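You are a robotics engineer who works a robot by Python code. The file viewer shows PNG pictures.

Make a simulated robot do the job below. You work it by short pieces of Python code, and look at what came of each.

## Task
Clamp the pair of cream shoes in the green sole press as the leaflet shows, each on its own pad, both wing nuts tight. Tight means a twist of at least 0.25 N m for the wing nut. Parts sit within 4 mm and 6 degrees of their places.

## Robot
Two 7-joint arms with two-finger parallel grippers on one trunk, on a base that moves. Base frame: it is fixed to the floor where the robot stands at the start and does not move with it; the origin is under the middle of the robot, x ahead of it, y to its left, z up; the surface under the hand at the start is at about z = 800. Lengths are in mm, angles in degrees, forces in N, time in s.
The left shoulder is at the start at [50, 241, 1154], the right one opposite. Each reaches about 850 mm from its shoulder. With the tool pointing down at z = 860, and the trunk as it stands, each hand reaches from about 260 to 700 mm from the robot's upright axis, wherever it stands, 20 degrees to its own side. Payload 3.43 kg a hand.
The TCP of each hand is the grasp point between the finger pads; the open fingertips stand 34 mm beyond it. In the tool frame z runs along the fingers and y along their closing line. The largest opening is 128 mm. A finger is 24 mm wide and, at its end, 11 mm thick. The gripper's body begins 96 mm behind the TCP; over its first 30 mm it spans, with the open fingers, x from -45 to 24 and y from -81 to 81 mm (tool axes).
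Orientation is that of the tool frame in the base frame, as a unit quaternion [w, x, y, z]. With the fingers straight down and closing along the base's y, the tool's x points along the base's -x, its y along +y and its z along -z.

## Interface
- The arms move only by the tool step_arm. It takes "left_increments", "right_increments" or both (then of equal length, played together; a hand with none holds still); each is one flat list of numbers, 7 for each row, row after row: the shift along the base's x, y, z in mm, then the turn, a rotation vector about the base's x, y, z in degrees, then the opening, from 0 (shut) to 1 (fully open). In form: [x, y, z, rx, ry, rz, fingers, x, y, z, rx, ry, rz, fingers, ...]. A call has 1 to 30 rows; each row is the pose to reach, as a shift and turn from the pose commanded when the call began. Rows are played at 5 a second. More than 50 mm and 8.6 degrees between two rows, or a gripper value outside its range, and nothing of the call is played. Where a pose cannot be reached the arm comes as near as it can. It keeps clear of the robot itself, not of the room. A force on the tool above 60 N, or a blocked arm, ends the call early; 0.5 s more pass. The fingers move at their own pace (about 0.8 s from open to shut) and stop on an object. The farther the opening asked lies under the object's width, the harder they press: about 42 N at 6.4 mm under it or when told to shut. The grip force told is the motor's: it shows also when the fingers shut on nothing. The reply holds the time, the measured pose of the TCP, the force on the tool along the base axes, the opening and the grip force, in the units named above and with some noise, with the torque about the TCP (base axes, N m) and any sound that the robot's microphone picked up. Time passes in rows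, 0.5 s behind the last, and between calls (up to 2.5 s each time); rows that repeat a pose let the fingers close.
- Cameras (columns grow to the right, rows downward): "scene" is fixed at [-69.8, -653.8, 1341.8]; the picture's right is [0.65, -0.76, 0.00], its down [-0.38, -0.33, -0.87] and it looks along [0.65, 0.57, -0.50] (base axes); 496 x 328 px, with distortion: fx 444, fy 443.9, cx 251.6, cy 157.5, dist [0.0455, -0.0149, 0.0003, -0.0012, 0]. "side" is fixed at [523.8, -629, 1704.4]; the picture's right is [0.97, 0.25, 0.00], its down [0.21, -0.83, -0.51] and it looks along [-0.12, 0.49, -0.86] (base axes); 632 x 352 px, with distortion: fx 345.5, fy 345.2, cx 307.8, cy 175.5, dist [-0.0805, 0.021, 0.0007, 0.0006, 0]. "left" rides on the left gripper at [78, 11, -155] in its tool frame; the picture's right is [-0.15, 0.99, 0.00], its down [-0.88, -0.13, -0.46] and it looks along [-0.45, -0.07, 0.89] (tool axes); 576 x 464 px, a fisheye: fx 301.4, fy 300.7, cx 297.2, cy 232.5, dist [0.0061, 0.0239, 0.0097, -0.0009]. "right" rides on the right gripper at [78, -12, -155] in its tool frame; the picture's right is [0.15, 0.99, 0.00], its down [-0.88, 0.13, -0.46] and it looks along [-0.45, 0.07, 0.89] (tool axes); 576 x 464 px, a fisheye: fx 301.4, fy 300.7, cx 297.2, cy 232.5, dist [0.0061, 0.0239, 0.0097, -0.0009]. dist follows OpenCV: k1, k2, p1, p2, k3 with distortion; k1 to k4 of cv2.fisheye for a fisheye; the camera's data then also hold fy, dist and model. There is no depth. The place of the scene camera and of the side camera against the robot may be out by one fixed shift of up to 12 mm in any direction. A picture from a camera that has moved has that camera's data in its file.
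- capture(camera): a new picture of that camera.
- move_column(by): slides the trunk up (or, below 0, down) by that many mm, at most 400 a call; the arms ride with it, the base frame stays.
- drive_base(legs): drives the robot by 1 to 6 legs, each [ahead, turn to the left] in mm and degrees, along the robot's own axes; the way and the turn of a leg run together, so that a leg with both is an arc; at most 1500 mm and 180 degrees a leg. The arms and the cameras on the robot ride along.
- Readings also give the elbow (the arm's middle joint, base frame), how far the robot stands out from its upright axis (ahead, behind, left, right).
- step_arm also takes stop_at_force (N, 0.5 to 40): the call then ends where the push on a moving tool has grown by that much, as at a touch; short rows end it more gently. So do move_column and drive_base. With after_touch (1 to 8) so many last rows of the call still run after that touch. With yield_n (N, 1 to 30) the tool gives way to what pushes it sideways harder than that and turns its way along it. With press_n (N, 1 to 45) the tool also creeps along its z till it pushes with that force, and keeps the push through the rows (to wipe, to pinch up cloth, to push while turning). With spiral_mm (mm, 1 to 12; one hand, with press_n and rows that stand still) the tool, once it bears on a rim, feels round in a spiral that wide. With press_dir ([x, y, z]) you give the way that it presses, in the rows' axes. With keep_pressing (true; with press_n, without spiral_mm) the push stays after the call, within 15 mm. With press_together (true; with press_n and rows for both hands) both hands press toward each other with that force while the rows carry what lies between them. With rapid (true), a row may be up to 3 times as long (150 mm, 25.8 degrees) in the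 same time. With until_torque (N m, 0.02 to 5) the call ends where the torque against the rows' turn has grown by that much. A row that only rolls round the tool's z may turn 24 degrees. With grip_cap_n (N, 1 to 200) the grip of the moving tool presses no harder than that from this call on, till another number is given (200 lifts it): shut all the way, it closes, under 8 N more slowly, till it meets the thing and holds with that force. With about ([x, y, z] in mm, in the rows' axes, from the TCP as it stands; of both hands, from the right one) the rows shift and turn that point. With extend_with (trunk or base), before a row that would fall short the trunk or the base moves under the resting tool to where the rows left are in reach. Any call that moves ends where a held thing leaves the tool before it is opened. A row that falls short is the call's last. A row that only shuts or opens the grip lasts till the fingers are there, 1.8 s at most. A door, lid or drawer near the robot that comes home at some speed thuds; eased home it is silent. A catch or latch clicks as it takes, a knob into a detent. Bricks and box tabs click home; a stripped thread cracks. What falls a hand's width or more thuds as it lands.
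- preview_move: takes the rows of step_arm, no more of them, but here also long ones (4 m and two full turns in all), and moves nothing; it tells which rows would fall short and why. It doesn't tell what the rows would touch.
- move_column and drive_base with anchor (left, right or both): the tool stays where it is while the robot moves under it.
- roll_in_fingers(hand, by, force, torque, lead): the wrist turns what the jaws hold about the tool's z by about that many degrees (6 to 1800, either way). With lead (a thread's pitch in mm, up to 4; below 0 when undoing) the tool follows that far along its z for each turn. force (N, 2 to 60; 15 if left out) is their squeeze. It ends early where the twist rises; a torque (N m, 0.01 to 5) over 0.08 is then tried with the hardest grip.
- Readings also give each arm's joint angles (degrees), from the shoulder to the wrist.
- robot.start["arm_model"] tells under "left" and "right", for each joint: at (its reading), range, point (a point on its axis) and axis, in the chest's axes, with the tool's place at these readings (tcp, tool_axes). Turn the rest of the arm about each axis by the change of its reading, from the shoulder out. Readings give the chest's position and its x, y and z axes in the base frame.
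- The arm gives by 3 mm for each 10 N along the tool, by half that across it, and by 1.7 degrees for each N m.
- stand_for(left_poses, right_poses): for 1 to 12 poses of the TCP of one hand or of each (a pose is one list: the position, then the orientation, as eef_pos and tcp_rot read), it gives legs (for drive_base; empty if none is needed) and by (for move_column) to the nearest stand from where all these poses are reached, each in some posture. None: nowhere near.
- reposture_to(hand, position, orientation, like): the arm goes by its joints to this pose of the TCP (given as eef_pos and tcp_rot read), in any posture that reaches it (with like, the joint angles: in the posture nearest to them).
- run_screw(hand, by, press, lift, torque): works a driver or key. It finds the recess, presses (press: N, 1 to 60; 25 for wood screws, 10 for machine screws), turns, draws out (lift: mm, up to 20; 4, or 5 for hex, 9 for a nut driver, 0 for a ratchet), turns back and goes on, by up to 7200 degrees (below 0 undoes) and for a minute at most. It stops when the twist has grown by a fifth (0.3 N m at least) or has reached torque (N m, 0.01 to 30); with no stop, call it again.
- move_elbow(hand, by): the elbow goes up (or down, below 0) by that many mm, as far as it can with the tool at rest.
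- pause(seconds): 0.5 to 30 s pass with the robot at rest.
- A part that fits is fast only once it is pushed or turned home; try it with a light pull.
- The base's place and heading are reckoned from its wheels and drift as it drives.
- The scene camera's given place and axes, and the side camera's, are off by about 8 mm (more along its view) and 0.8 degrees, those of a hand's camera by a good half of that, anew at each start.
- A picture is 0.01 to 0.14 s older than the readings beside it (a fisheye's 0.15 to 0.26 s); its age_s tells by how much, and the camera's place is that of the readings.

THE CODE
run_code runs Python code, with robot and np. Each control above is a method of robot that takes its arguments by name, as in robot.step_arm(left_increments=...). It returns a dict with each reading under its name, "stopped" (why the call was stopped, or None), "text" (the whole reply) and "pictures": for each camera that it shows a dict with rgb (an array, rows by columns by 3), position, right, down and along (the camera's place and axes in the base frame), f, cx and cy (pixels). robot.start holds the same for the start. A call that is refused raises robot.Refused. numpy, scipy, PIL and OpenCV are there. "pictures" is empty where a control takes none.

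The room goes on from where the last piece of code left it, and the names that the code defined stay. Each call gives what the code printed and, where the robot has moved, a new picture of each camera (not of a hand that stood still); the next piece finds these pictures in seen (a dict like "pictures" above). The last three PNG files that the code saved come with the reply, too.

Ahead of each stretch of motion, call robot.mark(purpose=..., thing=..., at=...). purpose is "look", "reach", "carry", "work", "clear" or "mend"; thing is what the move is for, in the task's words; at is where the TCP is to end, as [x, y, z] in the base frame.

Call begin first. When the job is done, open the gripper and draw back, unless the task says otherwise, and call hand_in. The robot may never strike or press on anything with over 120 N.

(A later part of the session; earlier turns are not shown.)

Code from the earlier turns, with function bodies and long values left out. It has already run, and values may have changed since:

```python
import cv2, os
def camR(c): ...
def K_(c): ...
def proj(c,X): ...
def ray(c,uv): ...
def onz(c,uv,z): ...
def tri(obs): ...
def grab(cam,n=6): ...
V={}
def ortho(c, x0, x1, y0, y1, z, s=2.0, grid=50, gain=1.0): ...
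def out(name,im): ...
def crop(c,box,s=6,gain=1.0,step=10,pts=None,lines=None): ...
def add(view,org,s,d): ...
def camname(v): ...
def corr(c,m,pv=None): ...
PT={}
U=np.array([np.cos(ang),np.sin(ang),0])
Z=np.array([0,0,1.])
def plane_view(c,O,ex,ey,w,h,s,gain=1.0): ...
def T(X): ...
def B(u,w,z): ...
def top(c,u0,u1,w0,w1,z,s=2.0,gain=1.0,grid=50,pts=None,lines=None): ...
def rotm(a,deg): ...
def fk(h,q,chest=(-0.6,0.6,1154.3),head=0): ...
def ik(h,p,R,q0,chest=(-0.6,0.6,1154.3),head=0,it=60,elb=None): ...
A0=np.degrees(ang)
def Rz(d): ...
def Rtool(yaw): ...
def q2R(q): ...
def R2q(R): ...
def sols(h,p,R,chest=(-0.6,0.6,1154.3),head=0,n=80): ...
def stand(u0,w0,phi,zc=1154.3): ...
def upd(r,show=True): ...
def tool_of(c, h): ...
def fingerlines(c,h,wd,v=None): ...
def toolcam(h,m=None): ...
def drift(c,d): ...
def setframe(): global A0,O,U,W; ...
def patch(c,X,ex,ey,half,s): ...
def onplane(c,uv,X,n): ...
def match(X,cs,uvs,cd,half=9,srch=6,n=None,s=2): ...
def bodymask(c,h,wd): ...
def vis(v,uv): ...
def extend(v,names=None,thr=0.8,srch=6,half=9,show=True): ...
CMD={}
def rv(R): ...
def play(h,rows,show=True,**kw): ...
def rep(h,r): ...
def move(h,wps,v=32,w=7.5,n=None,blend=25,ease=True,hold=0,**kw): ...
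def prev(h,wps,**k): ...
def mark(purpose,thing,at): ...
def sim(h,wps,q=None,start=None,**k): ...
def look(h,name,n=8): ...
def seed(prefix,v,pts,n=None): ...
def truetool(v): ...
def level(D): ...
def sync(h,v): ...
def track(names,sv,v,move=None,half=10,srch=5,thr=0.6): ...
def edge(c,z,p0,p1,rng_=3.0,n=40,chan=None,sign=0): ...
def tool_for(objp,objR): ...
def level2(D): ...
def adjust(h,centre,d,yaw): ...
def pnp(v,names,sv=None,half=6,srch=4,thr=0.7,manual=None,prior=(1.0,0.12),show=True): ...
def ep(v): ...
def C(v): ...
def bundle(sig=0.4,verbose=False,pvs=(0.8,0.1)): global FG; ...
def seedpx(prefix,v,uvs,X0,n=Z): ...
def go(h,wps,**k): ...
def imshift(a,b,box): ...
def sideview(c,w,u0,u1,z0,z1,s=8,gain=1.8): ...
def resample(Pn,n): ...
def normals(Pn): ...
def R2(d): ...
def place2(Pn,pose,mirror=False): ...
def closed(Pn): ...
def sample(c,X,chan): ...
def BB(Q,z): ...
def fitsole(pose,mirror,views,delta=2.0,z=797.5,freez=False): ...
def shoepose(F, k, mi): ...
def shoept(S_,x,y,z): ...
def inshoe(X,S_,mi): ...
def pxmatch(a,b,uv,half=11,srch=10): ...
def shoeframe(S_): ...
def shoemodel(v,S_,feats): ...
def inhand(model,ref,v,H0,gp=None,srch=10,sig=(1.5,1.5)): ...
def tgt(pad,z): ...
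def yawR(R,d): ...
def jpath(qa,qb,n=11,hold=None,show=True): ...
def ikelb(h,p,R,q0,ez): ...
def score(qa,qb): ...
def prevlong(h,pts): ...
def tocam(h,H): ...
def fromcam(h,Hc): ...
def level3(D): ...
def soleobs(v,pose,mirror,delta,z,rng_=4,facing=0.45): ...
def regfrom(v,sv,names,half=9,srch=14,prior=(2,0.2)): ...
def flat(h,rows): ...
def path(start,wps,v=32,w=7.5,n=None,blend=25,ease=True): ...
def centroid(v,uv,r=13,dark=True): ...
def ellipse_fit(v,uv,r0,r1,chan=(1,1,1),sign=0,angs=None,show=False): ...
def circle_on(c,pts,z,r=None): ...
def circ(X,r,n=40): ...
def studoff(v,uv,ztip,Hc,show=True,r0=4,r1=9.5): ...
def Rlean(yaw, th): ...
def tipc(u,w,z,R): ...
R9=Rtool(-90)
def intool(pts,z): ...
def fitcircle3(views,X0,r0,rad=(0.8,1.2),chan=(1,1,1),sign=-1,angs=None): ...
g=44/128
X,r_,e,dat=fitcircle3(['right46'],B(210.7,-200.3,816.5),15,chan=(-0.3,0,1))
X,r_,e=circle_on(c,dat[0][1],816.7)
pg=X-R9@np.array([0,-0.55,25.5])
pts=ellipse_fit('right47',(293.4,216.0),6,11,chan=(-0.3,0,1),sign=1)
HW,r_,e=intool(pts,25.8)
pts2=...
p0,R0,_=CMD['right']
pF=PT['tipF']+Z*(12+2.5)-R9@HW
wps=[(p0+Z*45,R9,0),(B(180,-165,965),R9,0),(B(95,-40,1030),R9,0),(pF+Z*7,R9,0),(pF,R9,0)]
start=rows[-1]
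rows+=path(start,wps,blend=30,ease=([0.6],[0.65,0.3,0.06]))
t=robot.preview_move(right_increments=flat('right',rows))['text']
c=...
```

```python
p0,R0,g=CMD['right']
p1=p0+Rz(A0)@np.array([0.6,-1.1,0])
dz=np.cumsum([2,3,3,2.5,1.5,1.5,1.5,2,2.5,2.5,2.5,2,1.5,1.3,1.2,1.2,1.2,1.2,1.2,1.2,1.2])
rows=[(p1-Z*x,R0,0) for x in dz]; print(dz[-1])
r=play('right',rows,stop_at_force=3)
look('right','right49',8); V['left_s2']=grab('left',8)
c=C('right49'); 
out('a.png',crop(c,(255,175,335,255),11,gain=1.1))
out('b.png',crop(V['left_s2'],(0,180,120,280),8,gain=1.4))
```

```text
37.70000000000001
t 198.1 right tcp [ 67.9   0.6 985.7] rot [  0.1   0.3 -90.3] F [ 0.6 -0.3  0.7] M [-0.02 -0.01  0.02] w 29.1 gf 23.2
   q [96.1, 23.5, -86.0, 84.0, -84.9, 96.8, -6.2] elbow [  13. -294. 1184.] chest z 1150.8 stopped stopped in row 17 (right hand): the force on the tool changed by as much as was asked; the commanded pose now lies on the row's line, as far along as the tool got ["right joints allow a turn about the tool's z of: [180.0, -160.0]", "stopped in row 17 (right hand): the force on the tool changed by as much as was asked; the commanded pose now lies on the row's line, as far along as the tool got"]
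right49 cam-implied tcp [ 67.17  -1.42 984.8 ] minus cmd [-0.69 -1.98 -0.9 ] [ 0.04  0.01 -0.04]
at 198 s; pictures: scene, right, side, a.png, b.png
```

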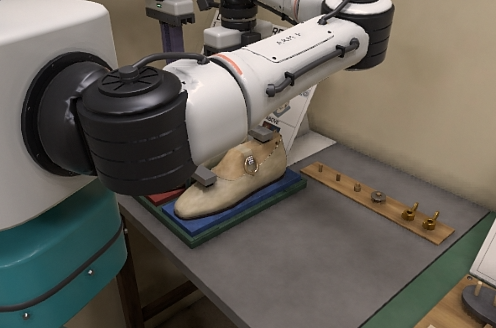

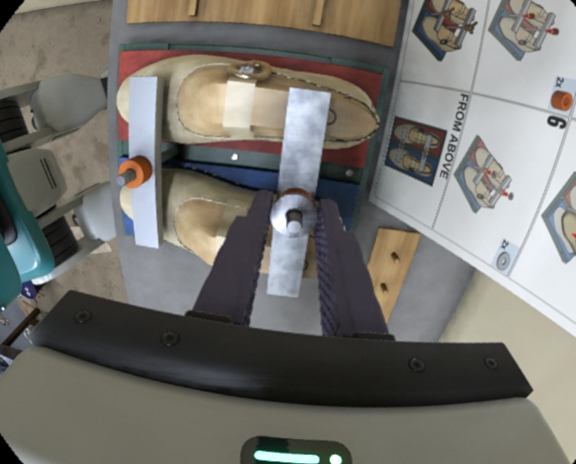

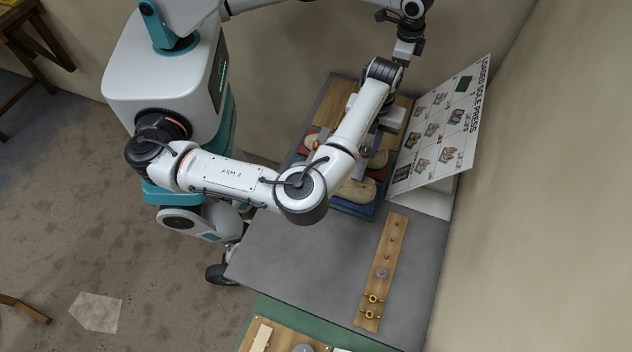

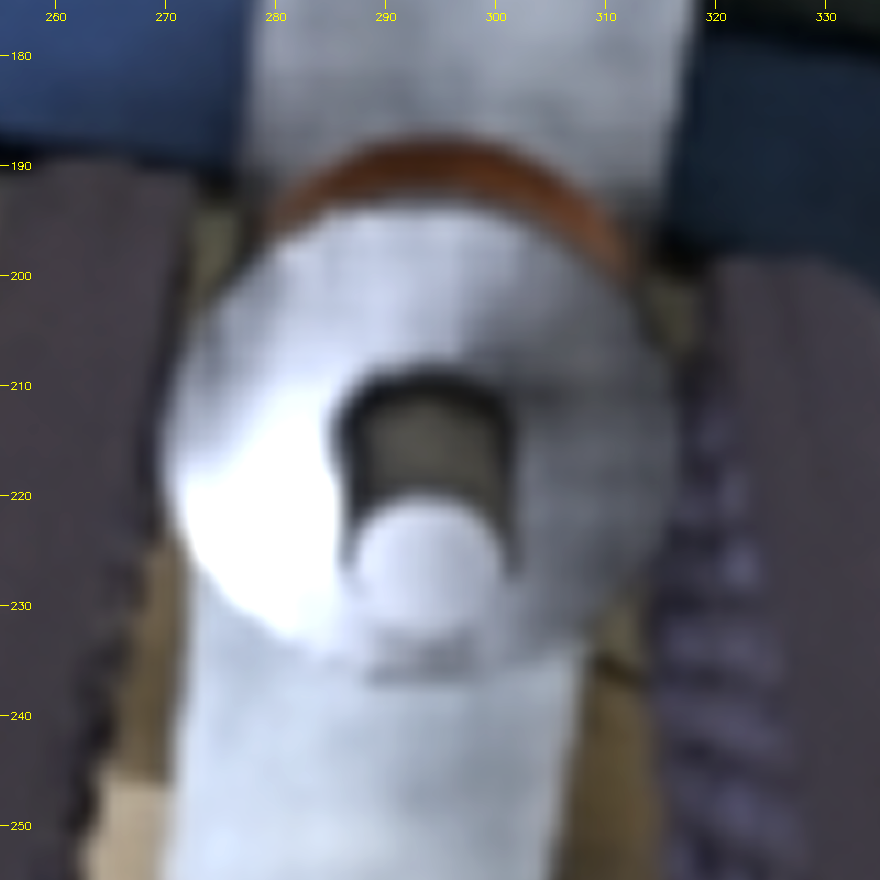

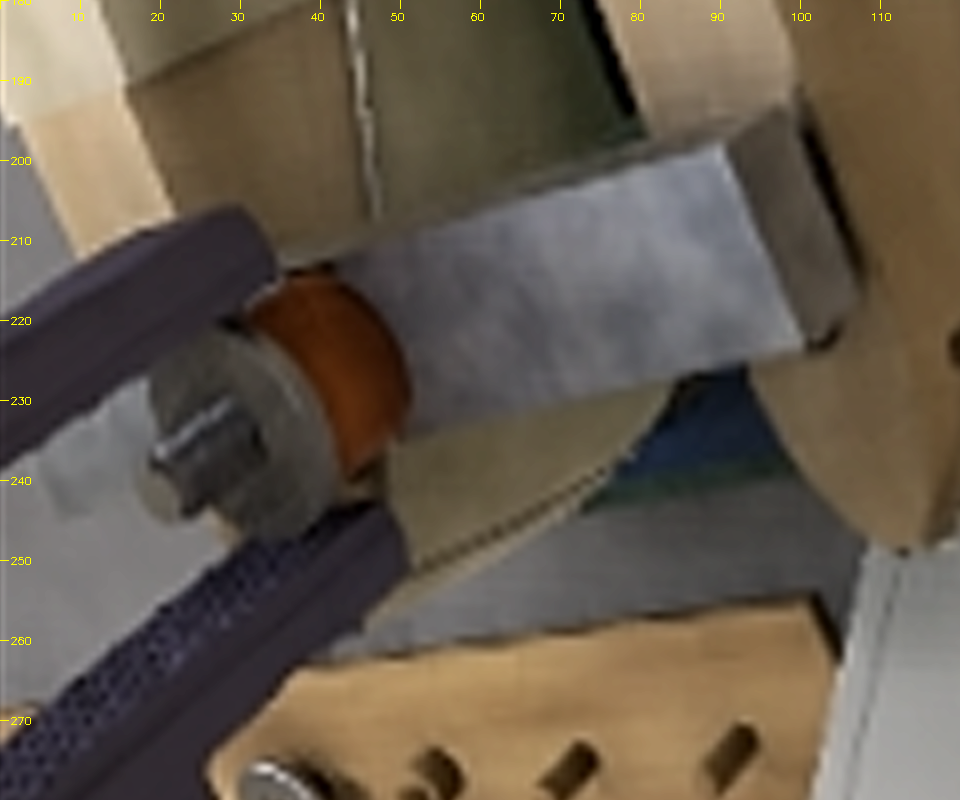

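```python
obs=pnp('right49',['scM','scF','pNL','pNR','stNL'],manual={},prior=(1.5,0.15))
sync('right','right49'); g=44/128
p0,R0,_=CMD['right']
mark('clear','washer',B(68,-3,1020))
play('right',[(p0,R0,g)],show=False)
mark('reach','second washer',B(211.3,-250.3,842))
wps=[(B(68,-5,1024),R9,g),(B(140,-140,1000),R9,g),(B(207,-247,925),R9,g),(B(211.2,-250.3,870),R9,g)]
r=go('right',wps,blend=22)
look('right','right50',8)
for k in ('or1','or2'): pass
obs=pnp('right50',['wa2','stNL','stFL','pFR','nu1','nu2'],manual={},prior=(1.2,0.12))
c=C('right50')
X,r_,e,dat=fitcircle3(['right50'],B(210.7,-250.6,816.7),15,chan=(-0.3,0,1))
X,r_,e=circle_on(c,dat[0][1],816.7); print(T(X),r_,e)
out('a.png',crop(c,(200,160,380,340),6,pts=np.r_[dat[0][1],proj(c,np.array([PT[k] for k in ['wa2','nu1','nu2']]))]))
```

```text
right49 tcp [ 67.89  -0.13 984.67] rot [  0.26   0.27 -90.35] pv [ 0.61 -0.97 -0.43  0.04  0.09  0.05] {'scM': [-0.7, 0.1], 'scF': [-0.5, 0.3], 'pNL': [0.3, -0.6], 'pNR': [0.4, 0.2], 'stNL': [0.7, -0.2]}
t 202.2 right tcp [ 211.7 -249.4  871.6] rot [ -0.2  -0.3 -90. ] F [ 0.4 -1.   0.2] M [0.01 0.   0.05] w 44.1 gf 0.1
   q [86.5, 51.8, -91.6, 73.7, -91.0, 85.4, -45.7] elbow [ -15. -446. 1133.] chest z 1147.7 stopped None ["right joints allow a turn about the tool's z of: [210.0, -120.0]"]
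right50 cam-implied tcp [ 212.21 -250.04  872.59] minus cmd [1.01 0.26 2.59] [-0.21 -0.01 -0.02]
right50 tcp [ 211.72 -249.75  871.9 ] rot [ -0.14  -0.14 -90.03] pv [-0.4  -0.53  0.45  0.03 -0.02  0.01] {'wa2': [-0.0, 0.1], 'nu1': [-0.0, -0.2]}
[ 210.98426959 -250.71286012  816.7       ] 15.011042155582942 0.0952920219497928
at 202 s; pictures: scene, right, side, a.png
```

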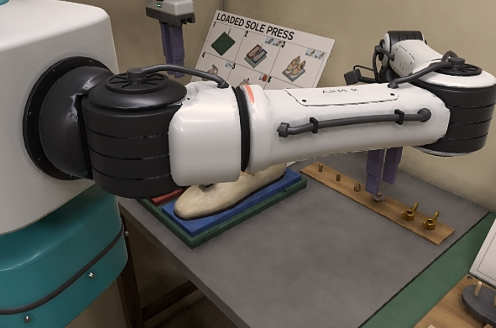

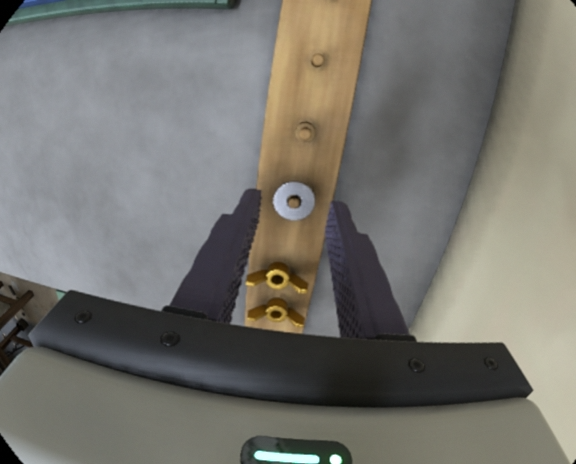

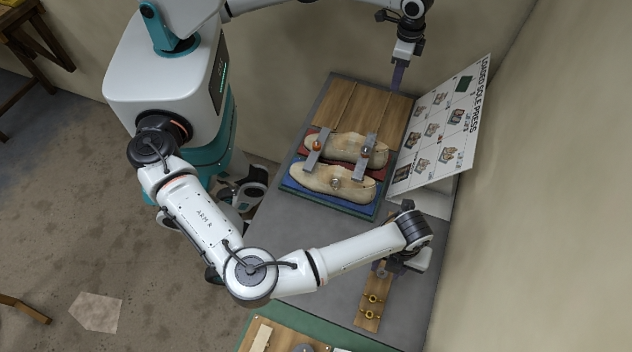

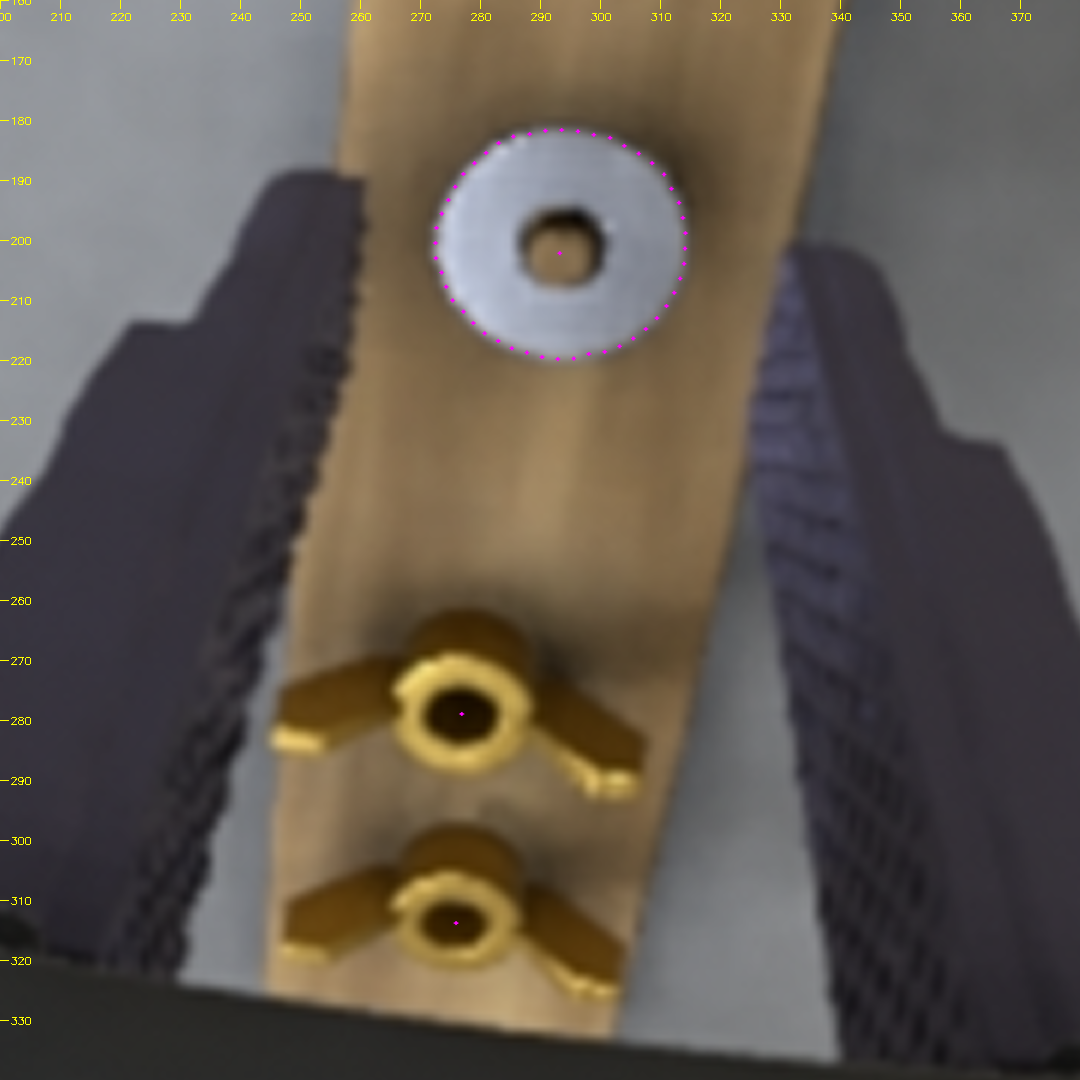

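```python
sync('right','right50')
pg=X-R9@np.array([0,-0.55,25.5]); print(T(pg))
r=go('right',[(pg+Z*18,R9,g),(pg,R9,g)],v=8,blend=8,ease=([0.6],[0.6,0.25]))
r=play('right',[(pg,R9,0)],grip_cap_n=25)
look('right','right51',8)
obs=pnp('right51',['wa2','nu1','nu2'],sv='right50',manual={},prior=(1.0,0.12))
p,R=truetool('right51'); zt=T(p)[2]-816.7
pts=ellipse_fit('right51',(293.4,216.0),6,11,chan=(-0.3,0,1),sign=1)
HW2,r_,e=intool(pts,zt); print(HW2,r_,e)
pts2=ellipse_fit('right51',(293.4,215.5),19,26,chan=(-0.3,0,1),sign=-1,angs=np.r_[np.arange(30,160,7.5),np.arange(235,330,7.5)]); print(intool(pts2,zt))
out('a.png',crop(V['right51'],(220,170,360,340),6,gain=1.1,pts=np.r_[pts,pts2]))
```

```text
[ 211.53426959 -250.71286012  842.2       ]
t 203.5 right tcp [ 211.6 -250.7  843.3] rot [ -0.1  -0.4 -90. ] F [-0.1 -0.4 -0.2] M [ 0.01 -0.01  0.02] w 44.1 gf 0.0
   q [83.4, 51.6, -92.1, 73.0, -91.9, 82.1, -46.0] elbow [ -16. -439. 1124.] chest z 1147.7 stopped None ["right joints allow a turn about the tool's z of: [210.0, -120.0]"]
t 204.5 right tcp [ 211.6 -250.8  843.1] rot [ -0.1  -0.4 -90. ] F [ 0.4  0.4 -0.4] M [ 0.   -0.02 -0.01] w 29.0 gf 23.8
   q [83.4, 51.6, -92.1, 73.0, -92.0, 82.0, -46.0] elbow [ -16. -439. 1124.] chest z 1147.7 stopped None ["right joints allow a turn about the tool's z of: [210.0, -120.0]"]
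right51 cam-implied tcp [ 211.85 -252.29  842.07] minus cmd [ 0.32 -1.58 -0.13] [-0.13  0.05  0.11]
right51 tcp [ 212.06 -251.89  841.9 ] rot [ -0.12  -0.06 -89.89] pv [ 0.24 -0.36 -0.02  0.02  0.01  0.  ] {'wa2': [0.0, -0.0]}
[ 0.94741956 -0.54742268 25.20113863] 5.353635635958402 0.15494797011945227
(array([ 1.11835469, -0.35980454, 25.20113863]), np.float64(14.991180200911538), np.float64(0.040350944212416806))
at 205 s; pictures: scene, right, side, a.png
```

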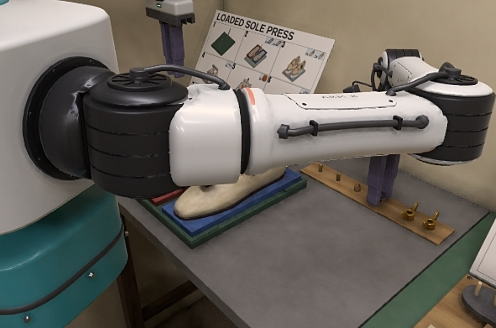

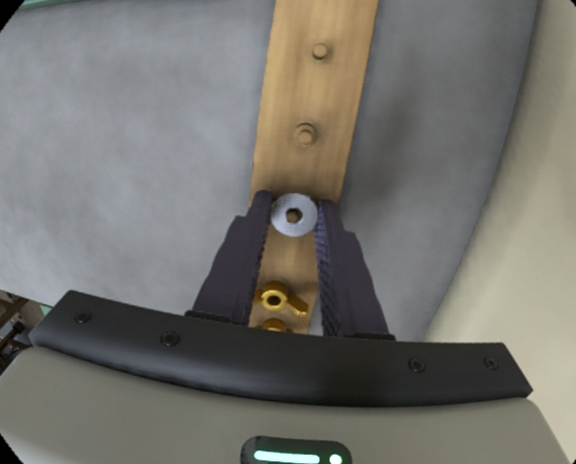

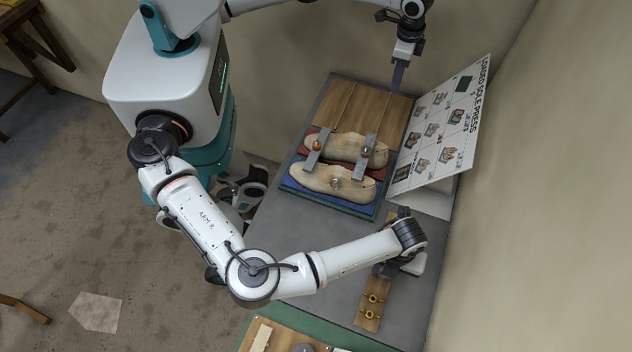

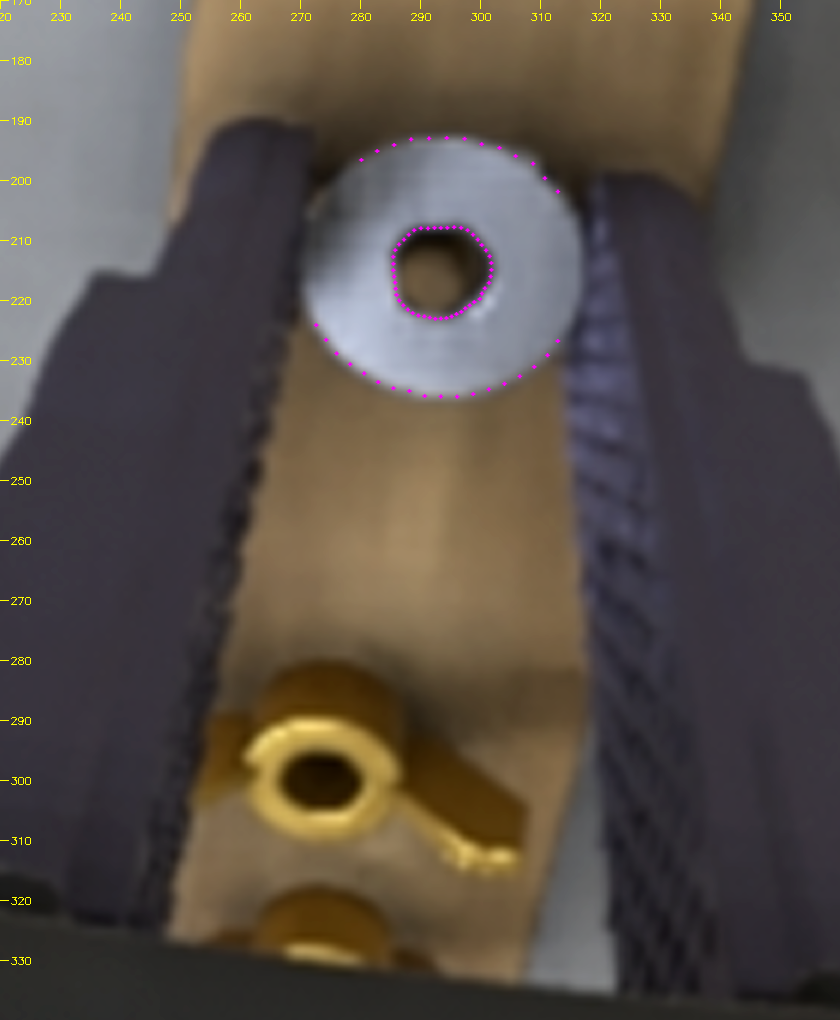

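```python
HW2=np.array([1.0,-0.45,25.3])
sync('right','right51'); CMD['right'][2]=0
p0,R0,_=CMD['right']
pN=PT['tipN']+Z*(11+2.5)-R9@HW2; print(T(pN))
wps=[(p0+Z*45,R9,0),(B(150,-205,970),R9,0),(B(10,-90,995),R9,0),(B(-64,-9,988),R9,0),(pN,R9,0)]
mark('carry','second washer',B(-69.4,-1,943))
rows=[(p0+Z*x,R9,0) for x in (2,7,16)]
start=rows[-1]; rows+=path(start,wps,blend=35,ease=([0.6],[0.65,0.3,0.06]))
t=robot.preview_move(right_increments=flat('right',rows))['text']; print(t,len(rows))
print(np.round([T(x[0]) for x in rows]))
if 'every row is in reach' in t:
    r=play('right',rows)
    look('right','right52',8)
    obs=pnp('right52',['scN','scM','pNL','stFL','tipF'],sv='right30',manual={},prior=(1.5,0.15))
    c=C('right52'); p,R=truetool('right52'); hole=p+R@HW2; print('hole',T(hole))
    out('a.png',crop(c,(255,165,335,255),11,gain=1.0,lines=[proj(c,circ(hole,5.3)),proj(c,circ(PT['tipN'],4)),proj(c,circ(B(-69.9,0,914.7),12.6))]))
```

```text
[-69.45  -1.   971.7 ]
every row is in reach 20
[[ 212. -252.  844.]
 [ 212. -252.  849.]
 [ 212. -252.  858.]
 [ 212. -252.  875.]
 [ 202. -245.  899.]
 [ 184. -231.  925.]
 [ 167. -218.  947.]
 [ 148. -203.  965.]
 [ 126. -185.  974.]
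 [ 102. -166.  979.]
 [  78. -146.  983.]
 [  54. -127.  987.]
 [  31. -107.  991.]
 [   8.  -86.  993.]
 [ -14.  -64.  993.]
 [ -35.  -41.  991.]
 [ -59.  -14.  986.]
 [ -66.   -5.  980.]
 [ -69.   -2.  973.]
 [ -69.   -1.  972.]]
t 208.8 right tcp [-71.   -0.3 973. ] rot [ -0.    0.3 -89.8] F [ 0.5 -0.4  0.2] M [-0.03  0.03  0.01] w 29.0 gf 23.4
   q [97.0, 22.3, -86.4, 109.6, -81.7, 93.5, 20.0] elbow [  14. -287. 1186.] chest z 1149.1 stopped None ["right joints allow a turn about the tool's z of: [190.0, -190.0]"]
right52 cam-implied tcp [-70.4   -1.23 971.63] minus cmd [-0.95 -0.23 -0.07] [0.25 0.14 0.19]
right52 tcp [-70.95  -0.39 971.3 ] rot [  0.11   0.33 -89.98] pv [-0.17 -0.87 -0.11  0.03 -0.09  0.15] {'scN': [-0.3, -0.0], 'scM': [-0.1, 0.1], 'pNL': [0.4, -0.1]}
hole [-71.4663744    0.72894038 946.00861654]
at 209 s; pictures: scene, right, side, a.png
```

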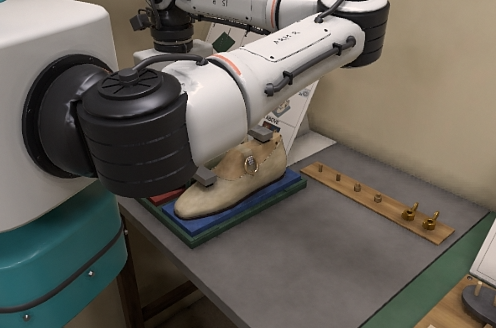

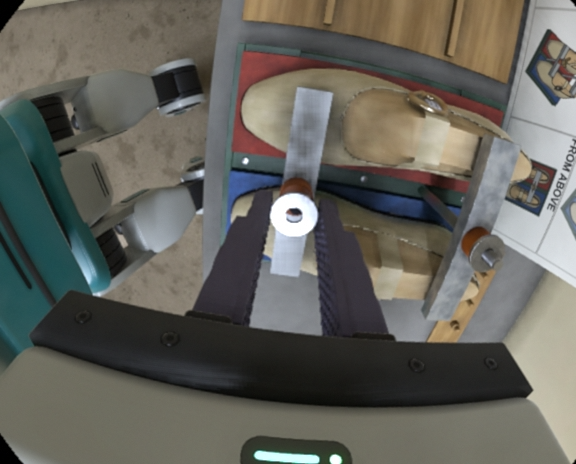

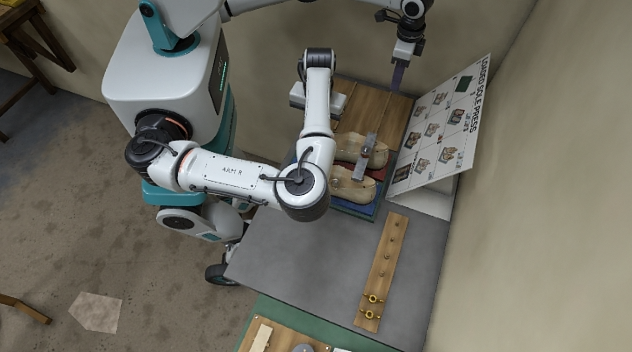

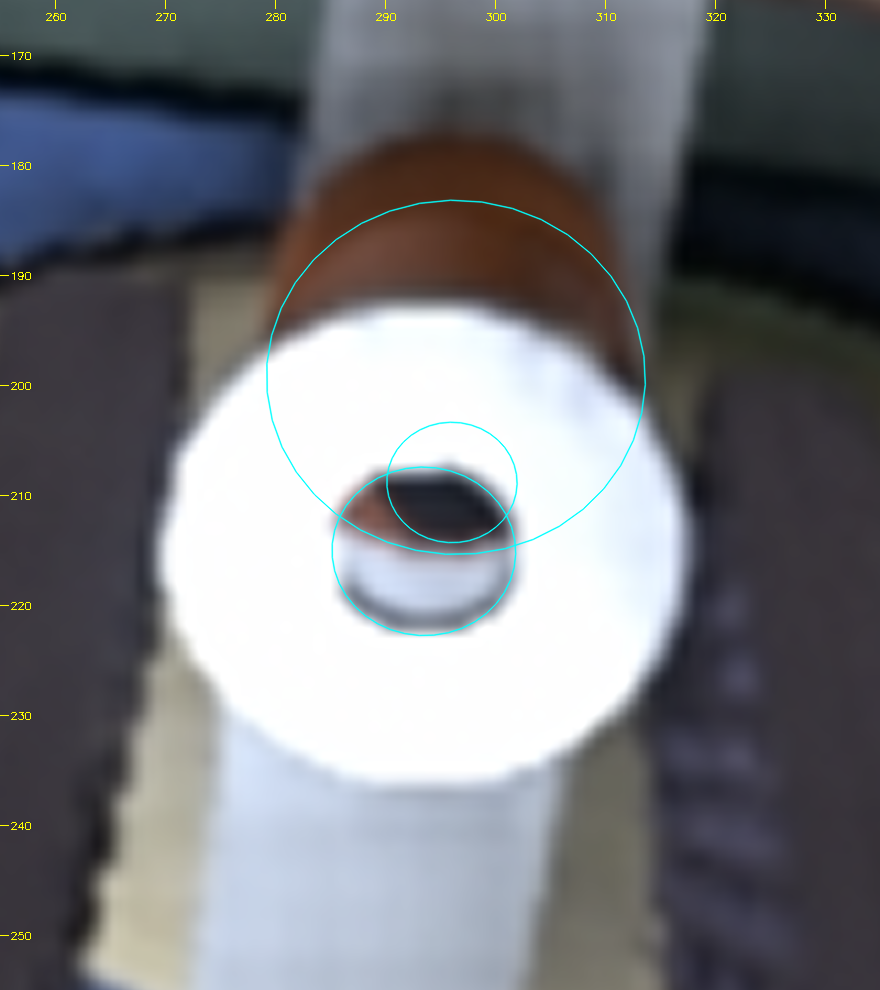

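```python
p0,R0,g=CMD['right']
p1=p0+Rz(A0)@np.array([1.45,-0.7,0])
dz=np.cumsum([1.5,2.5,2.5,2,1.5,1.5,1.5,2,2.5,2.5,2.5,2,1.5,1.3,1.2,1.2,1.2,1.2,1.2,1.2,1.2])
rows=[(p1-Z*x,R0,0) for x in dz]; print(dz[-1])
r=play('right',rows,stop_at_force=3)
look('right','right53',8); V['left_s2']=grab('left',8)
c=C('right53'); 
out('a.png',crop(c,(255,175,335,255),11,gain=1.0))
out('b.png',crop(V['left_s2'],(0,40,120,140),8,gain=1.4))
```

```text
35.70000000000001
t 210.8 right tcp [-68.   -0.4 959.8] rot [ -0.    0.1 -89.8] F [ 0.8 -0.3  0.2] M [-0.03 -0.01  0.  ] w 29.0 gf 23.2
   q [95.8, 22.7, -87.3, 109.7, -83.2, 92.7, 19.6] elbow [  16. -291. 1180.] chest z 1149.1 stopped stopped in row 7 (right hand): the force on the tool changed by as much as was asked; the commanded pose now lies on the row's line, as far along as the tool got ["right joints allow a turn about the tool's z of: [150.0, -190.0]", "stopped in row 7 (right hand): the force on the tool changed by as much as was asked; the commanded pose now lies on the row's line, as far along as the tool got"]
right53 cam-implied tcp [-69.48  -0.28 960.57] minus cmd [-1.49  0.09  0.77] [ 0.08  0.01 -0.01]
at 211 s; pictures: scene, right, side, a.png, b.png
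```

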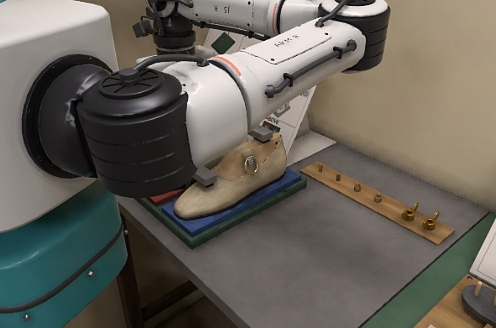

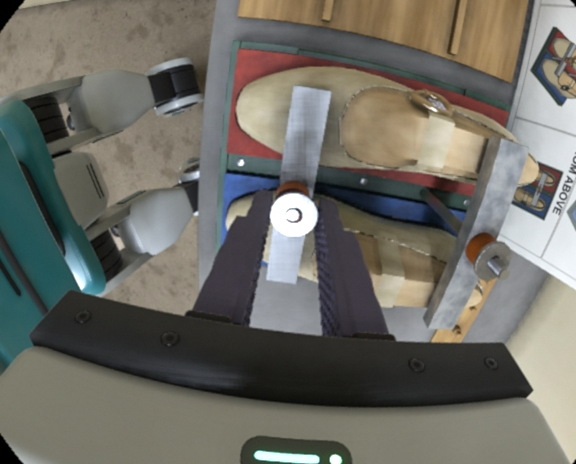

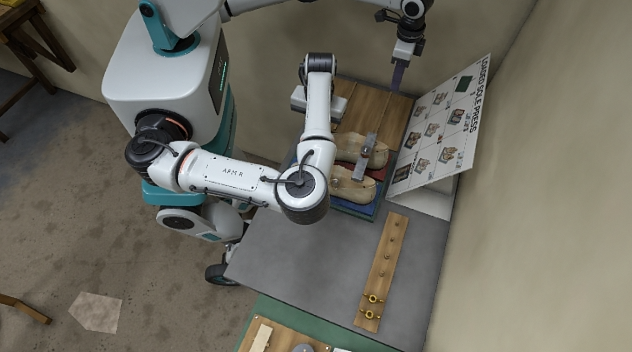

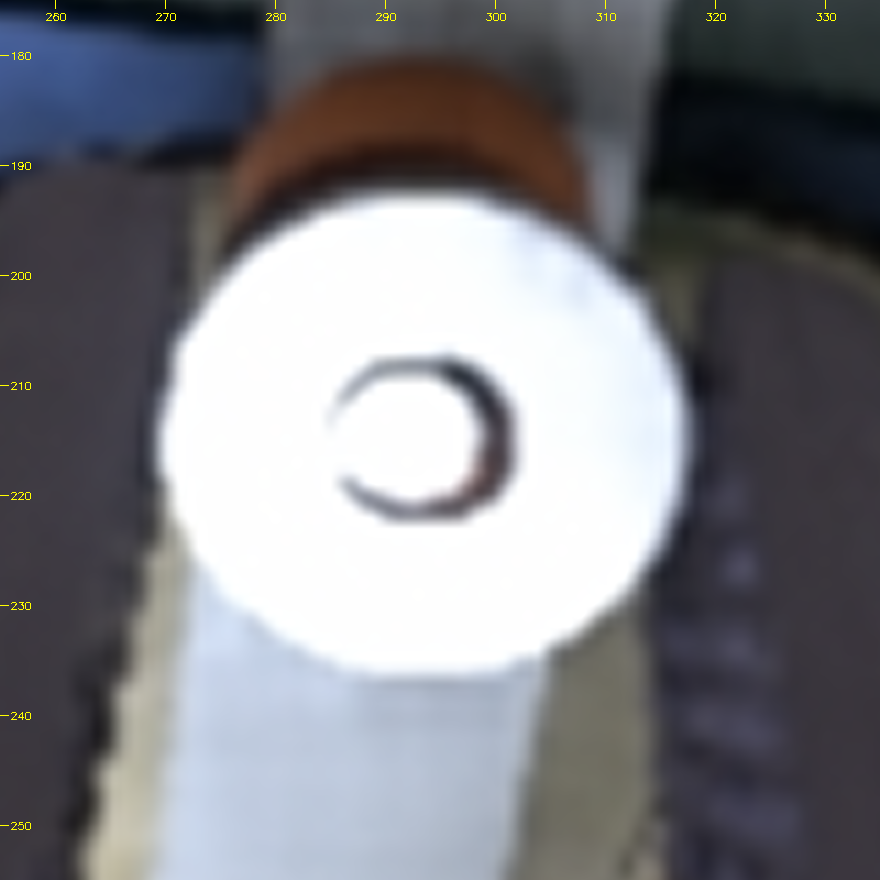

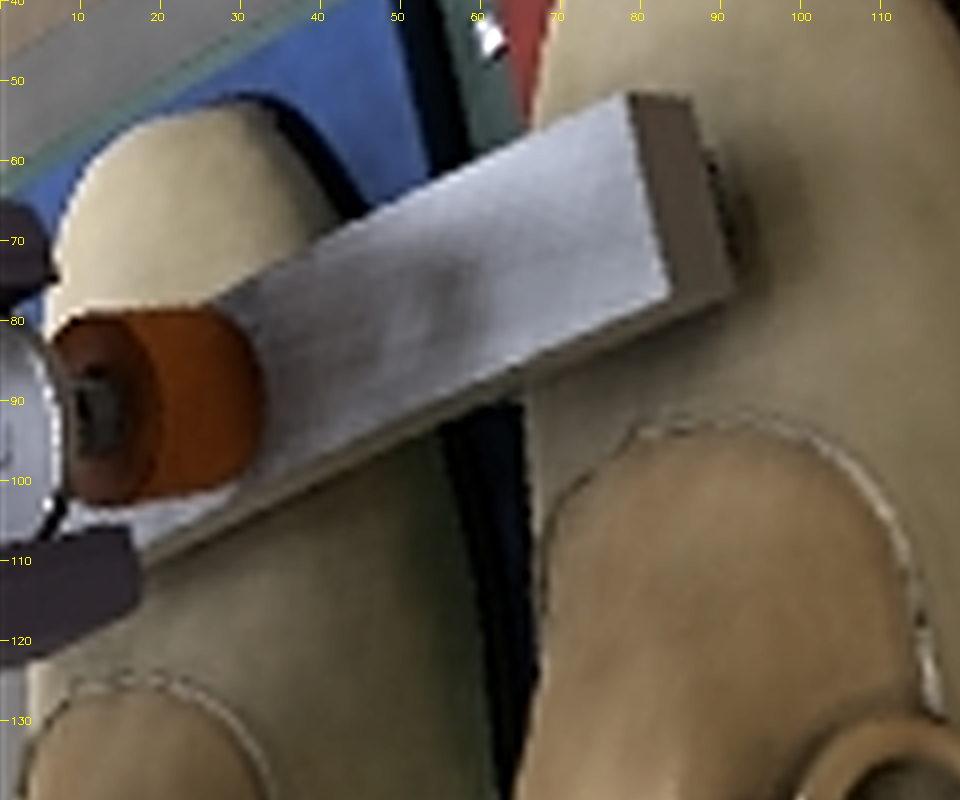

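```python
p0,R0,g=CMD['right']
p1=p0+Rz(A0)@np.array([-0.75,-0.55,0])
dz=np.cumsum([-0.3,0.6,1.2,1.5,2,2.5,2.5,2,1.5,1.3,1.2,1.2,1.2,1.2,1.2,1.2,1.2])
rows=[(p1-Z*x,R0,0) for x in dz]; print(dz[-1])
r=play('right',rows,stop_at_force=4)
look('right','right54',8); V['left_s2']=grab('left',8)
c=C('right54'); 
out('a.png',crop(c,(255,175,335,255),11,gain=1.0))
out('b.png',crop(V['left_s2'],(0,40,120,140),8,gain=1.4))
```

```text
23.199999999999996
t 214.3 right tcp [-70.2  -2.1 944.4] rot [ -0.    0.3 -89.8] F [ 0.4 -0.8  0.4] M [ 0.02  0.03 -0.01] w 29.0 gf 24.2
   q [94.1, 22.8, -88.6, 110.4, -85.3, 91.3, 20.0] elbow [  15. -290. 1170.] chest z 1149.0 stopped stopped in row 15 (right hand): the force on the tool changed by as much as was asked; the commanded pose now lies on the row's line, as far along as the tool got ["right joints allow a turn about the tool's z of: [150.0, -190.0]", "stopped in row 15 (right hand): the force on the tool changed by as much as was asked; the commanded pose now lies on the row's line, as far along as the tool got"]
right54 cam-implied tcp [-69.83  -0.86 942.83] minus cmd [ 0.34  1.23 -1.57] [0.02 0.01 0.01]
at 214 s; pictures: scene, right, side, a.png, b.png
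```

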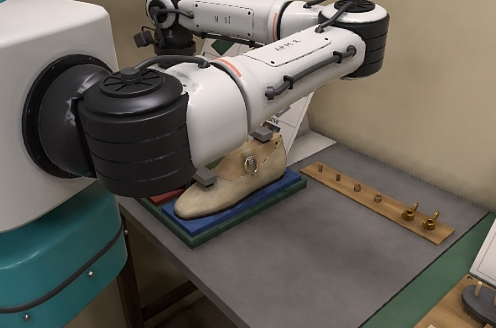

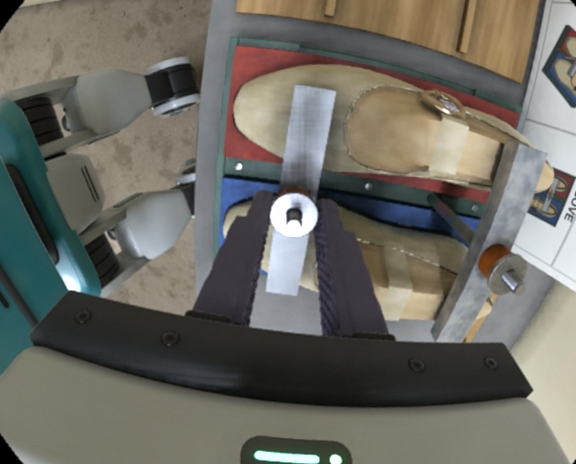

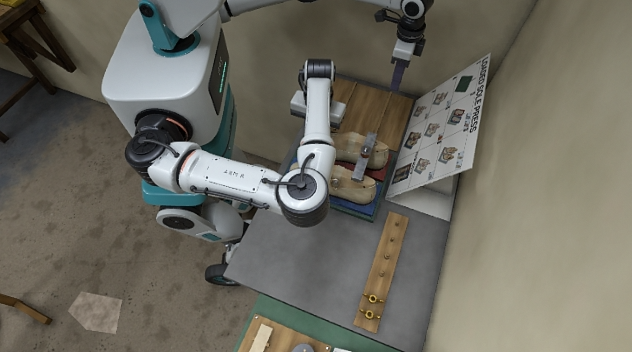

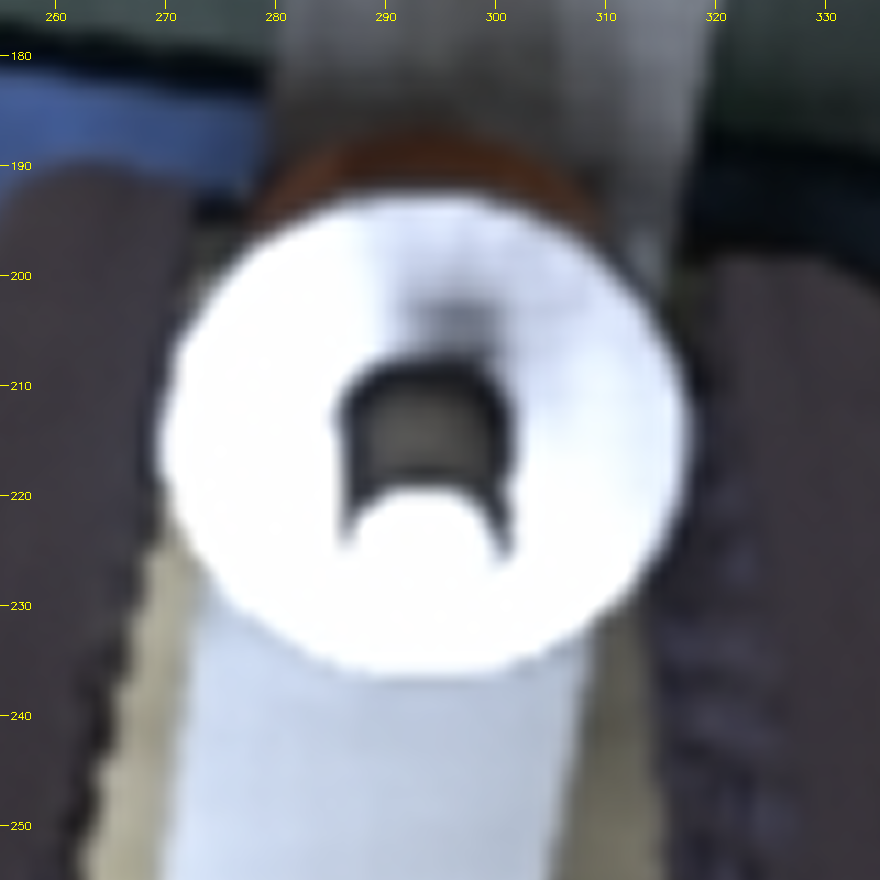

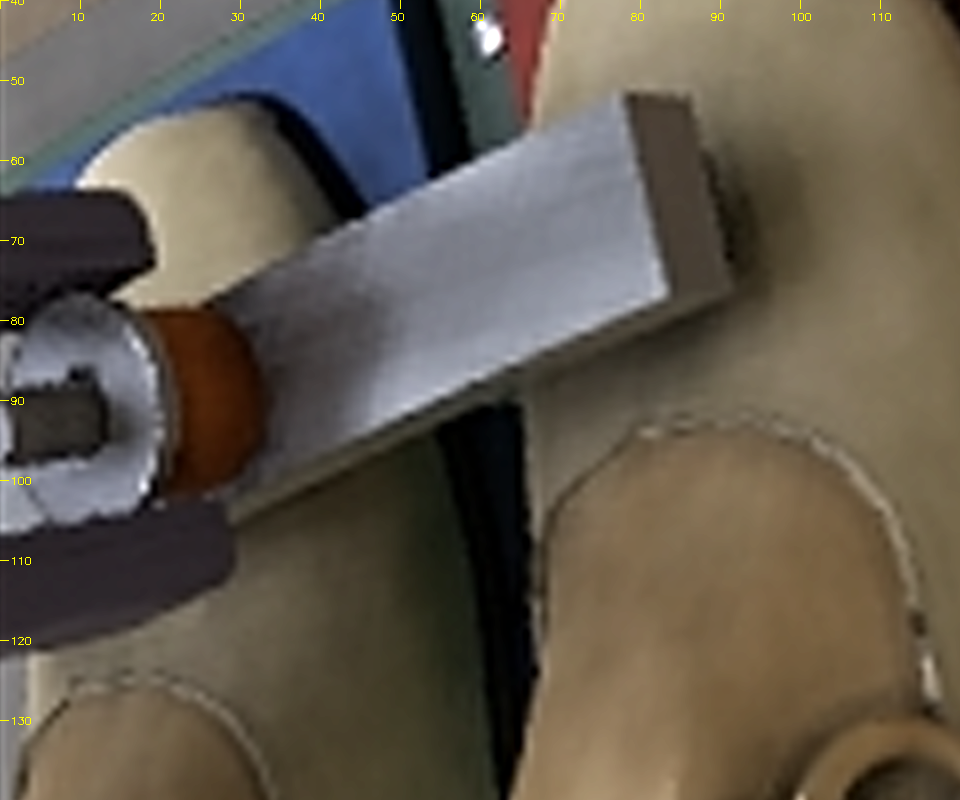

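```python
for v in V:
    try: c=C(v)
    except Exception as e: continue
    X=PT['nu1']; d=X-c['position']
    if vis(v,proj(c,X)[0]): print(v,np.round(np.linalg.norm(d)),np.round(T(c['position'])),np.round(proj(c,X)[0]))
ims=[]
for v in ['right50','right46','right51']:
    c=C(v); X=PT['nu1']
    im=plane_view(c,B(207.3-40,-321.3,845),U,-Z,80,50,10,1.5)
    for z in range(800,845,5):
        y=int((845-z)*10); cv2.line(im,(0,y),(15,y),(255,255,0),1); cv2.putText(im,str(z),(16,y+4),0,0.4,(255,255,0),1)
    for x in range(-35,40,5): cv2.line(im,((x+40)*10,0),((x+40)*10,10),(255,255,0),1); cv2.putText(im,str(x),((x+40)*10-8,22),0,0.4,(255,255,0),1)
    ims.append(im)
out('a.png',np.vstack([ims[0],ims[2]]))
out('b.png',top(C('right50'),170,250,-385,-295,817,s=10,gain=1.4,grid=10))
```

```text
scene0 891.0 [-452. -638. 1325.] [409. 212.]
side0 920.0 [ 129. -539. 1707.] [373. 298.]
scene0h 891.0 [-452. -638. 1325.] [409. 212.]
side0h 920.0 [ 129. -539. 1707.] [373. 298.]
left0h 723.0 [-124.   92. 1310.] [111. 264.]
left1 737.0 [-150.   93. 1311.] [ 59. 208.]
side1 920.0 [ 129. -539. 1707.] [373. 298.]
scene1 891.0 [-452. -638. 1325.] [409. 212.]
side2 920.0 [ 129. -539. 1707.] [373. 298.]
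scene2 891.0 [-452. -638. 1325.] [409. 212.]
right3 576.0 [ -90. -303. 1310.] [209. 231.]
scene3 891.0 [-452. -638. 1325.] [409. 212.]
left13 714.0 [   1.  271. 1160.] [ 16. 282.]
right8 408.0 [  22. -284. 1179.] [438. 153.]
right9 550.0 [ 110.   71. 1191.] [563. 103.]
left14 716.0 [   1.  273. 1159.] [ 14. 282.]
left15 714.0 [   3.  271. 1159.] [ 14. 282.]
left16 714.0 [   3.  271. 1160.] [ 14. 281.]
scene4 891.0 [-452. -638. 1325.] [409. 212.]
side4 920.0 [ 129. -539. 1707.] [373. 298.]
left17 714.0 [   3.  271. 1160.] [ 14. 282.]
left18 714.0 [   3.  271. 1159.] [ 14. 282.]
scene_b1 891.0 [-452. -638. 1325.] [409. 212.]
left_b1 714.0 [   1.  271. 1159.] [ 14. 283.]
left_b2 714.0 [   1.  271. 1159.] [ 14. 283.]
scene_b2 891.0 [-452. -638. 1325.] [409. 212.]
left_s1 714.0 [   1.  271. 1159.] [ 14. 283.]
left_s2 714.0 [   1.  271. 1159.] [ 14. 283.]
right50 253.0 [ 204. -172. 1022.] [277. 279.]
at 214 s; pictures: a.png, b.png
```

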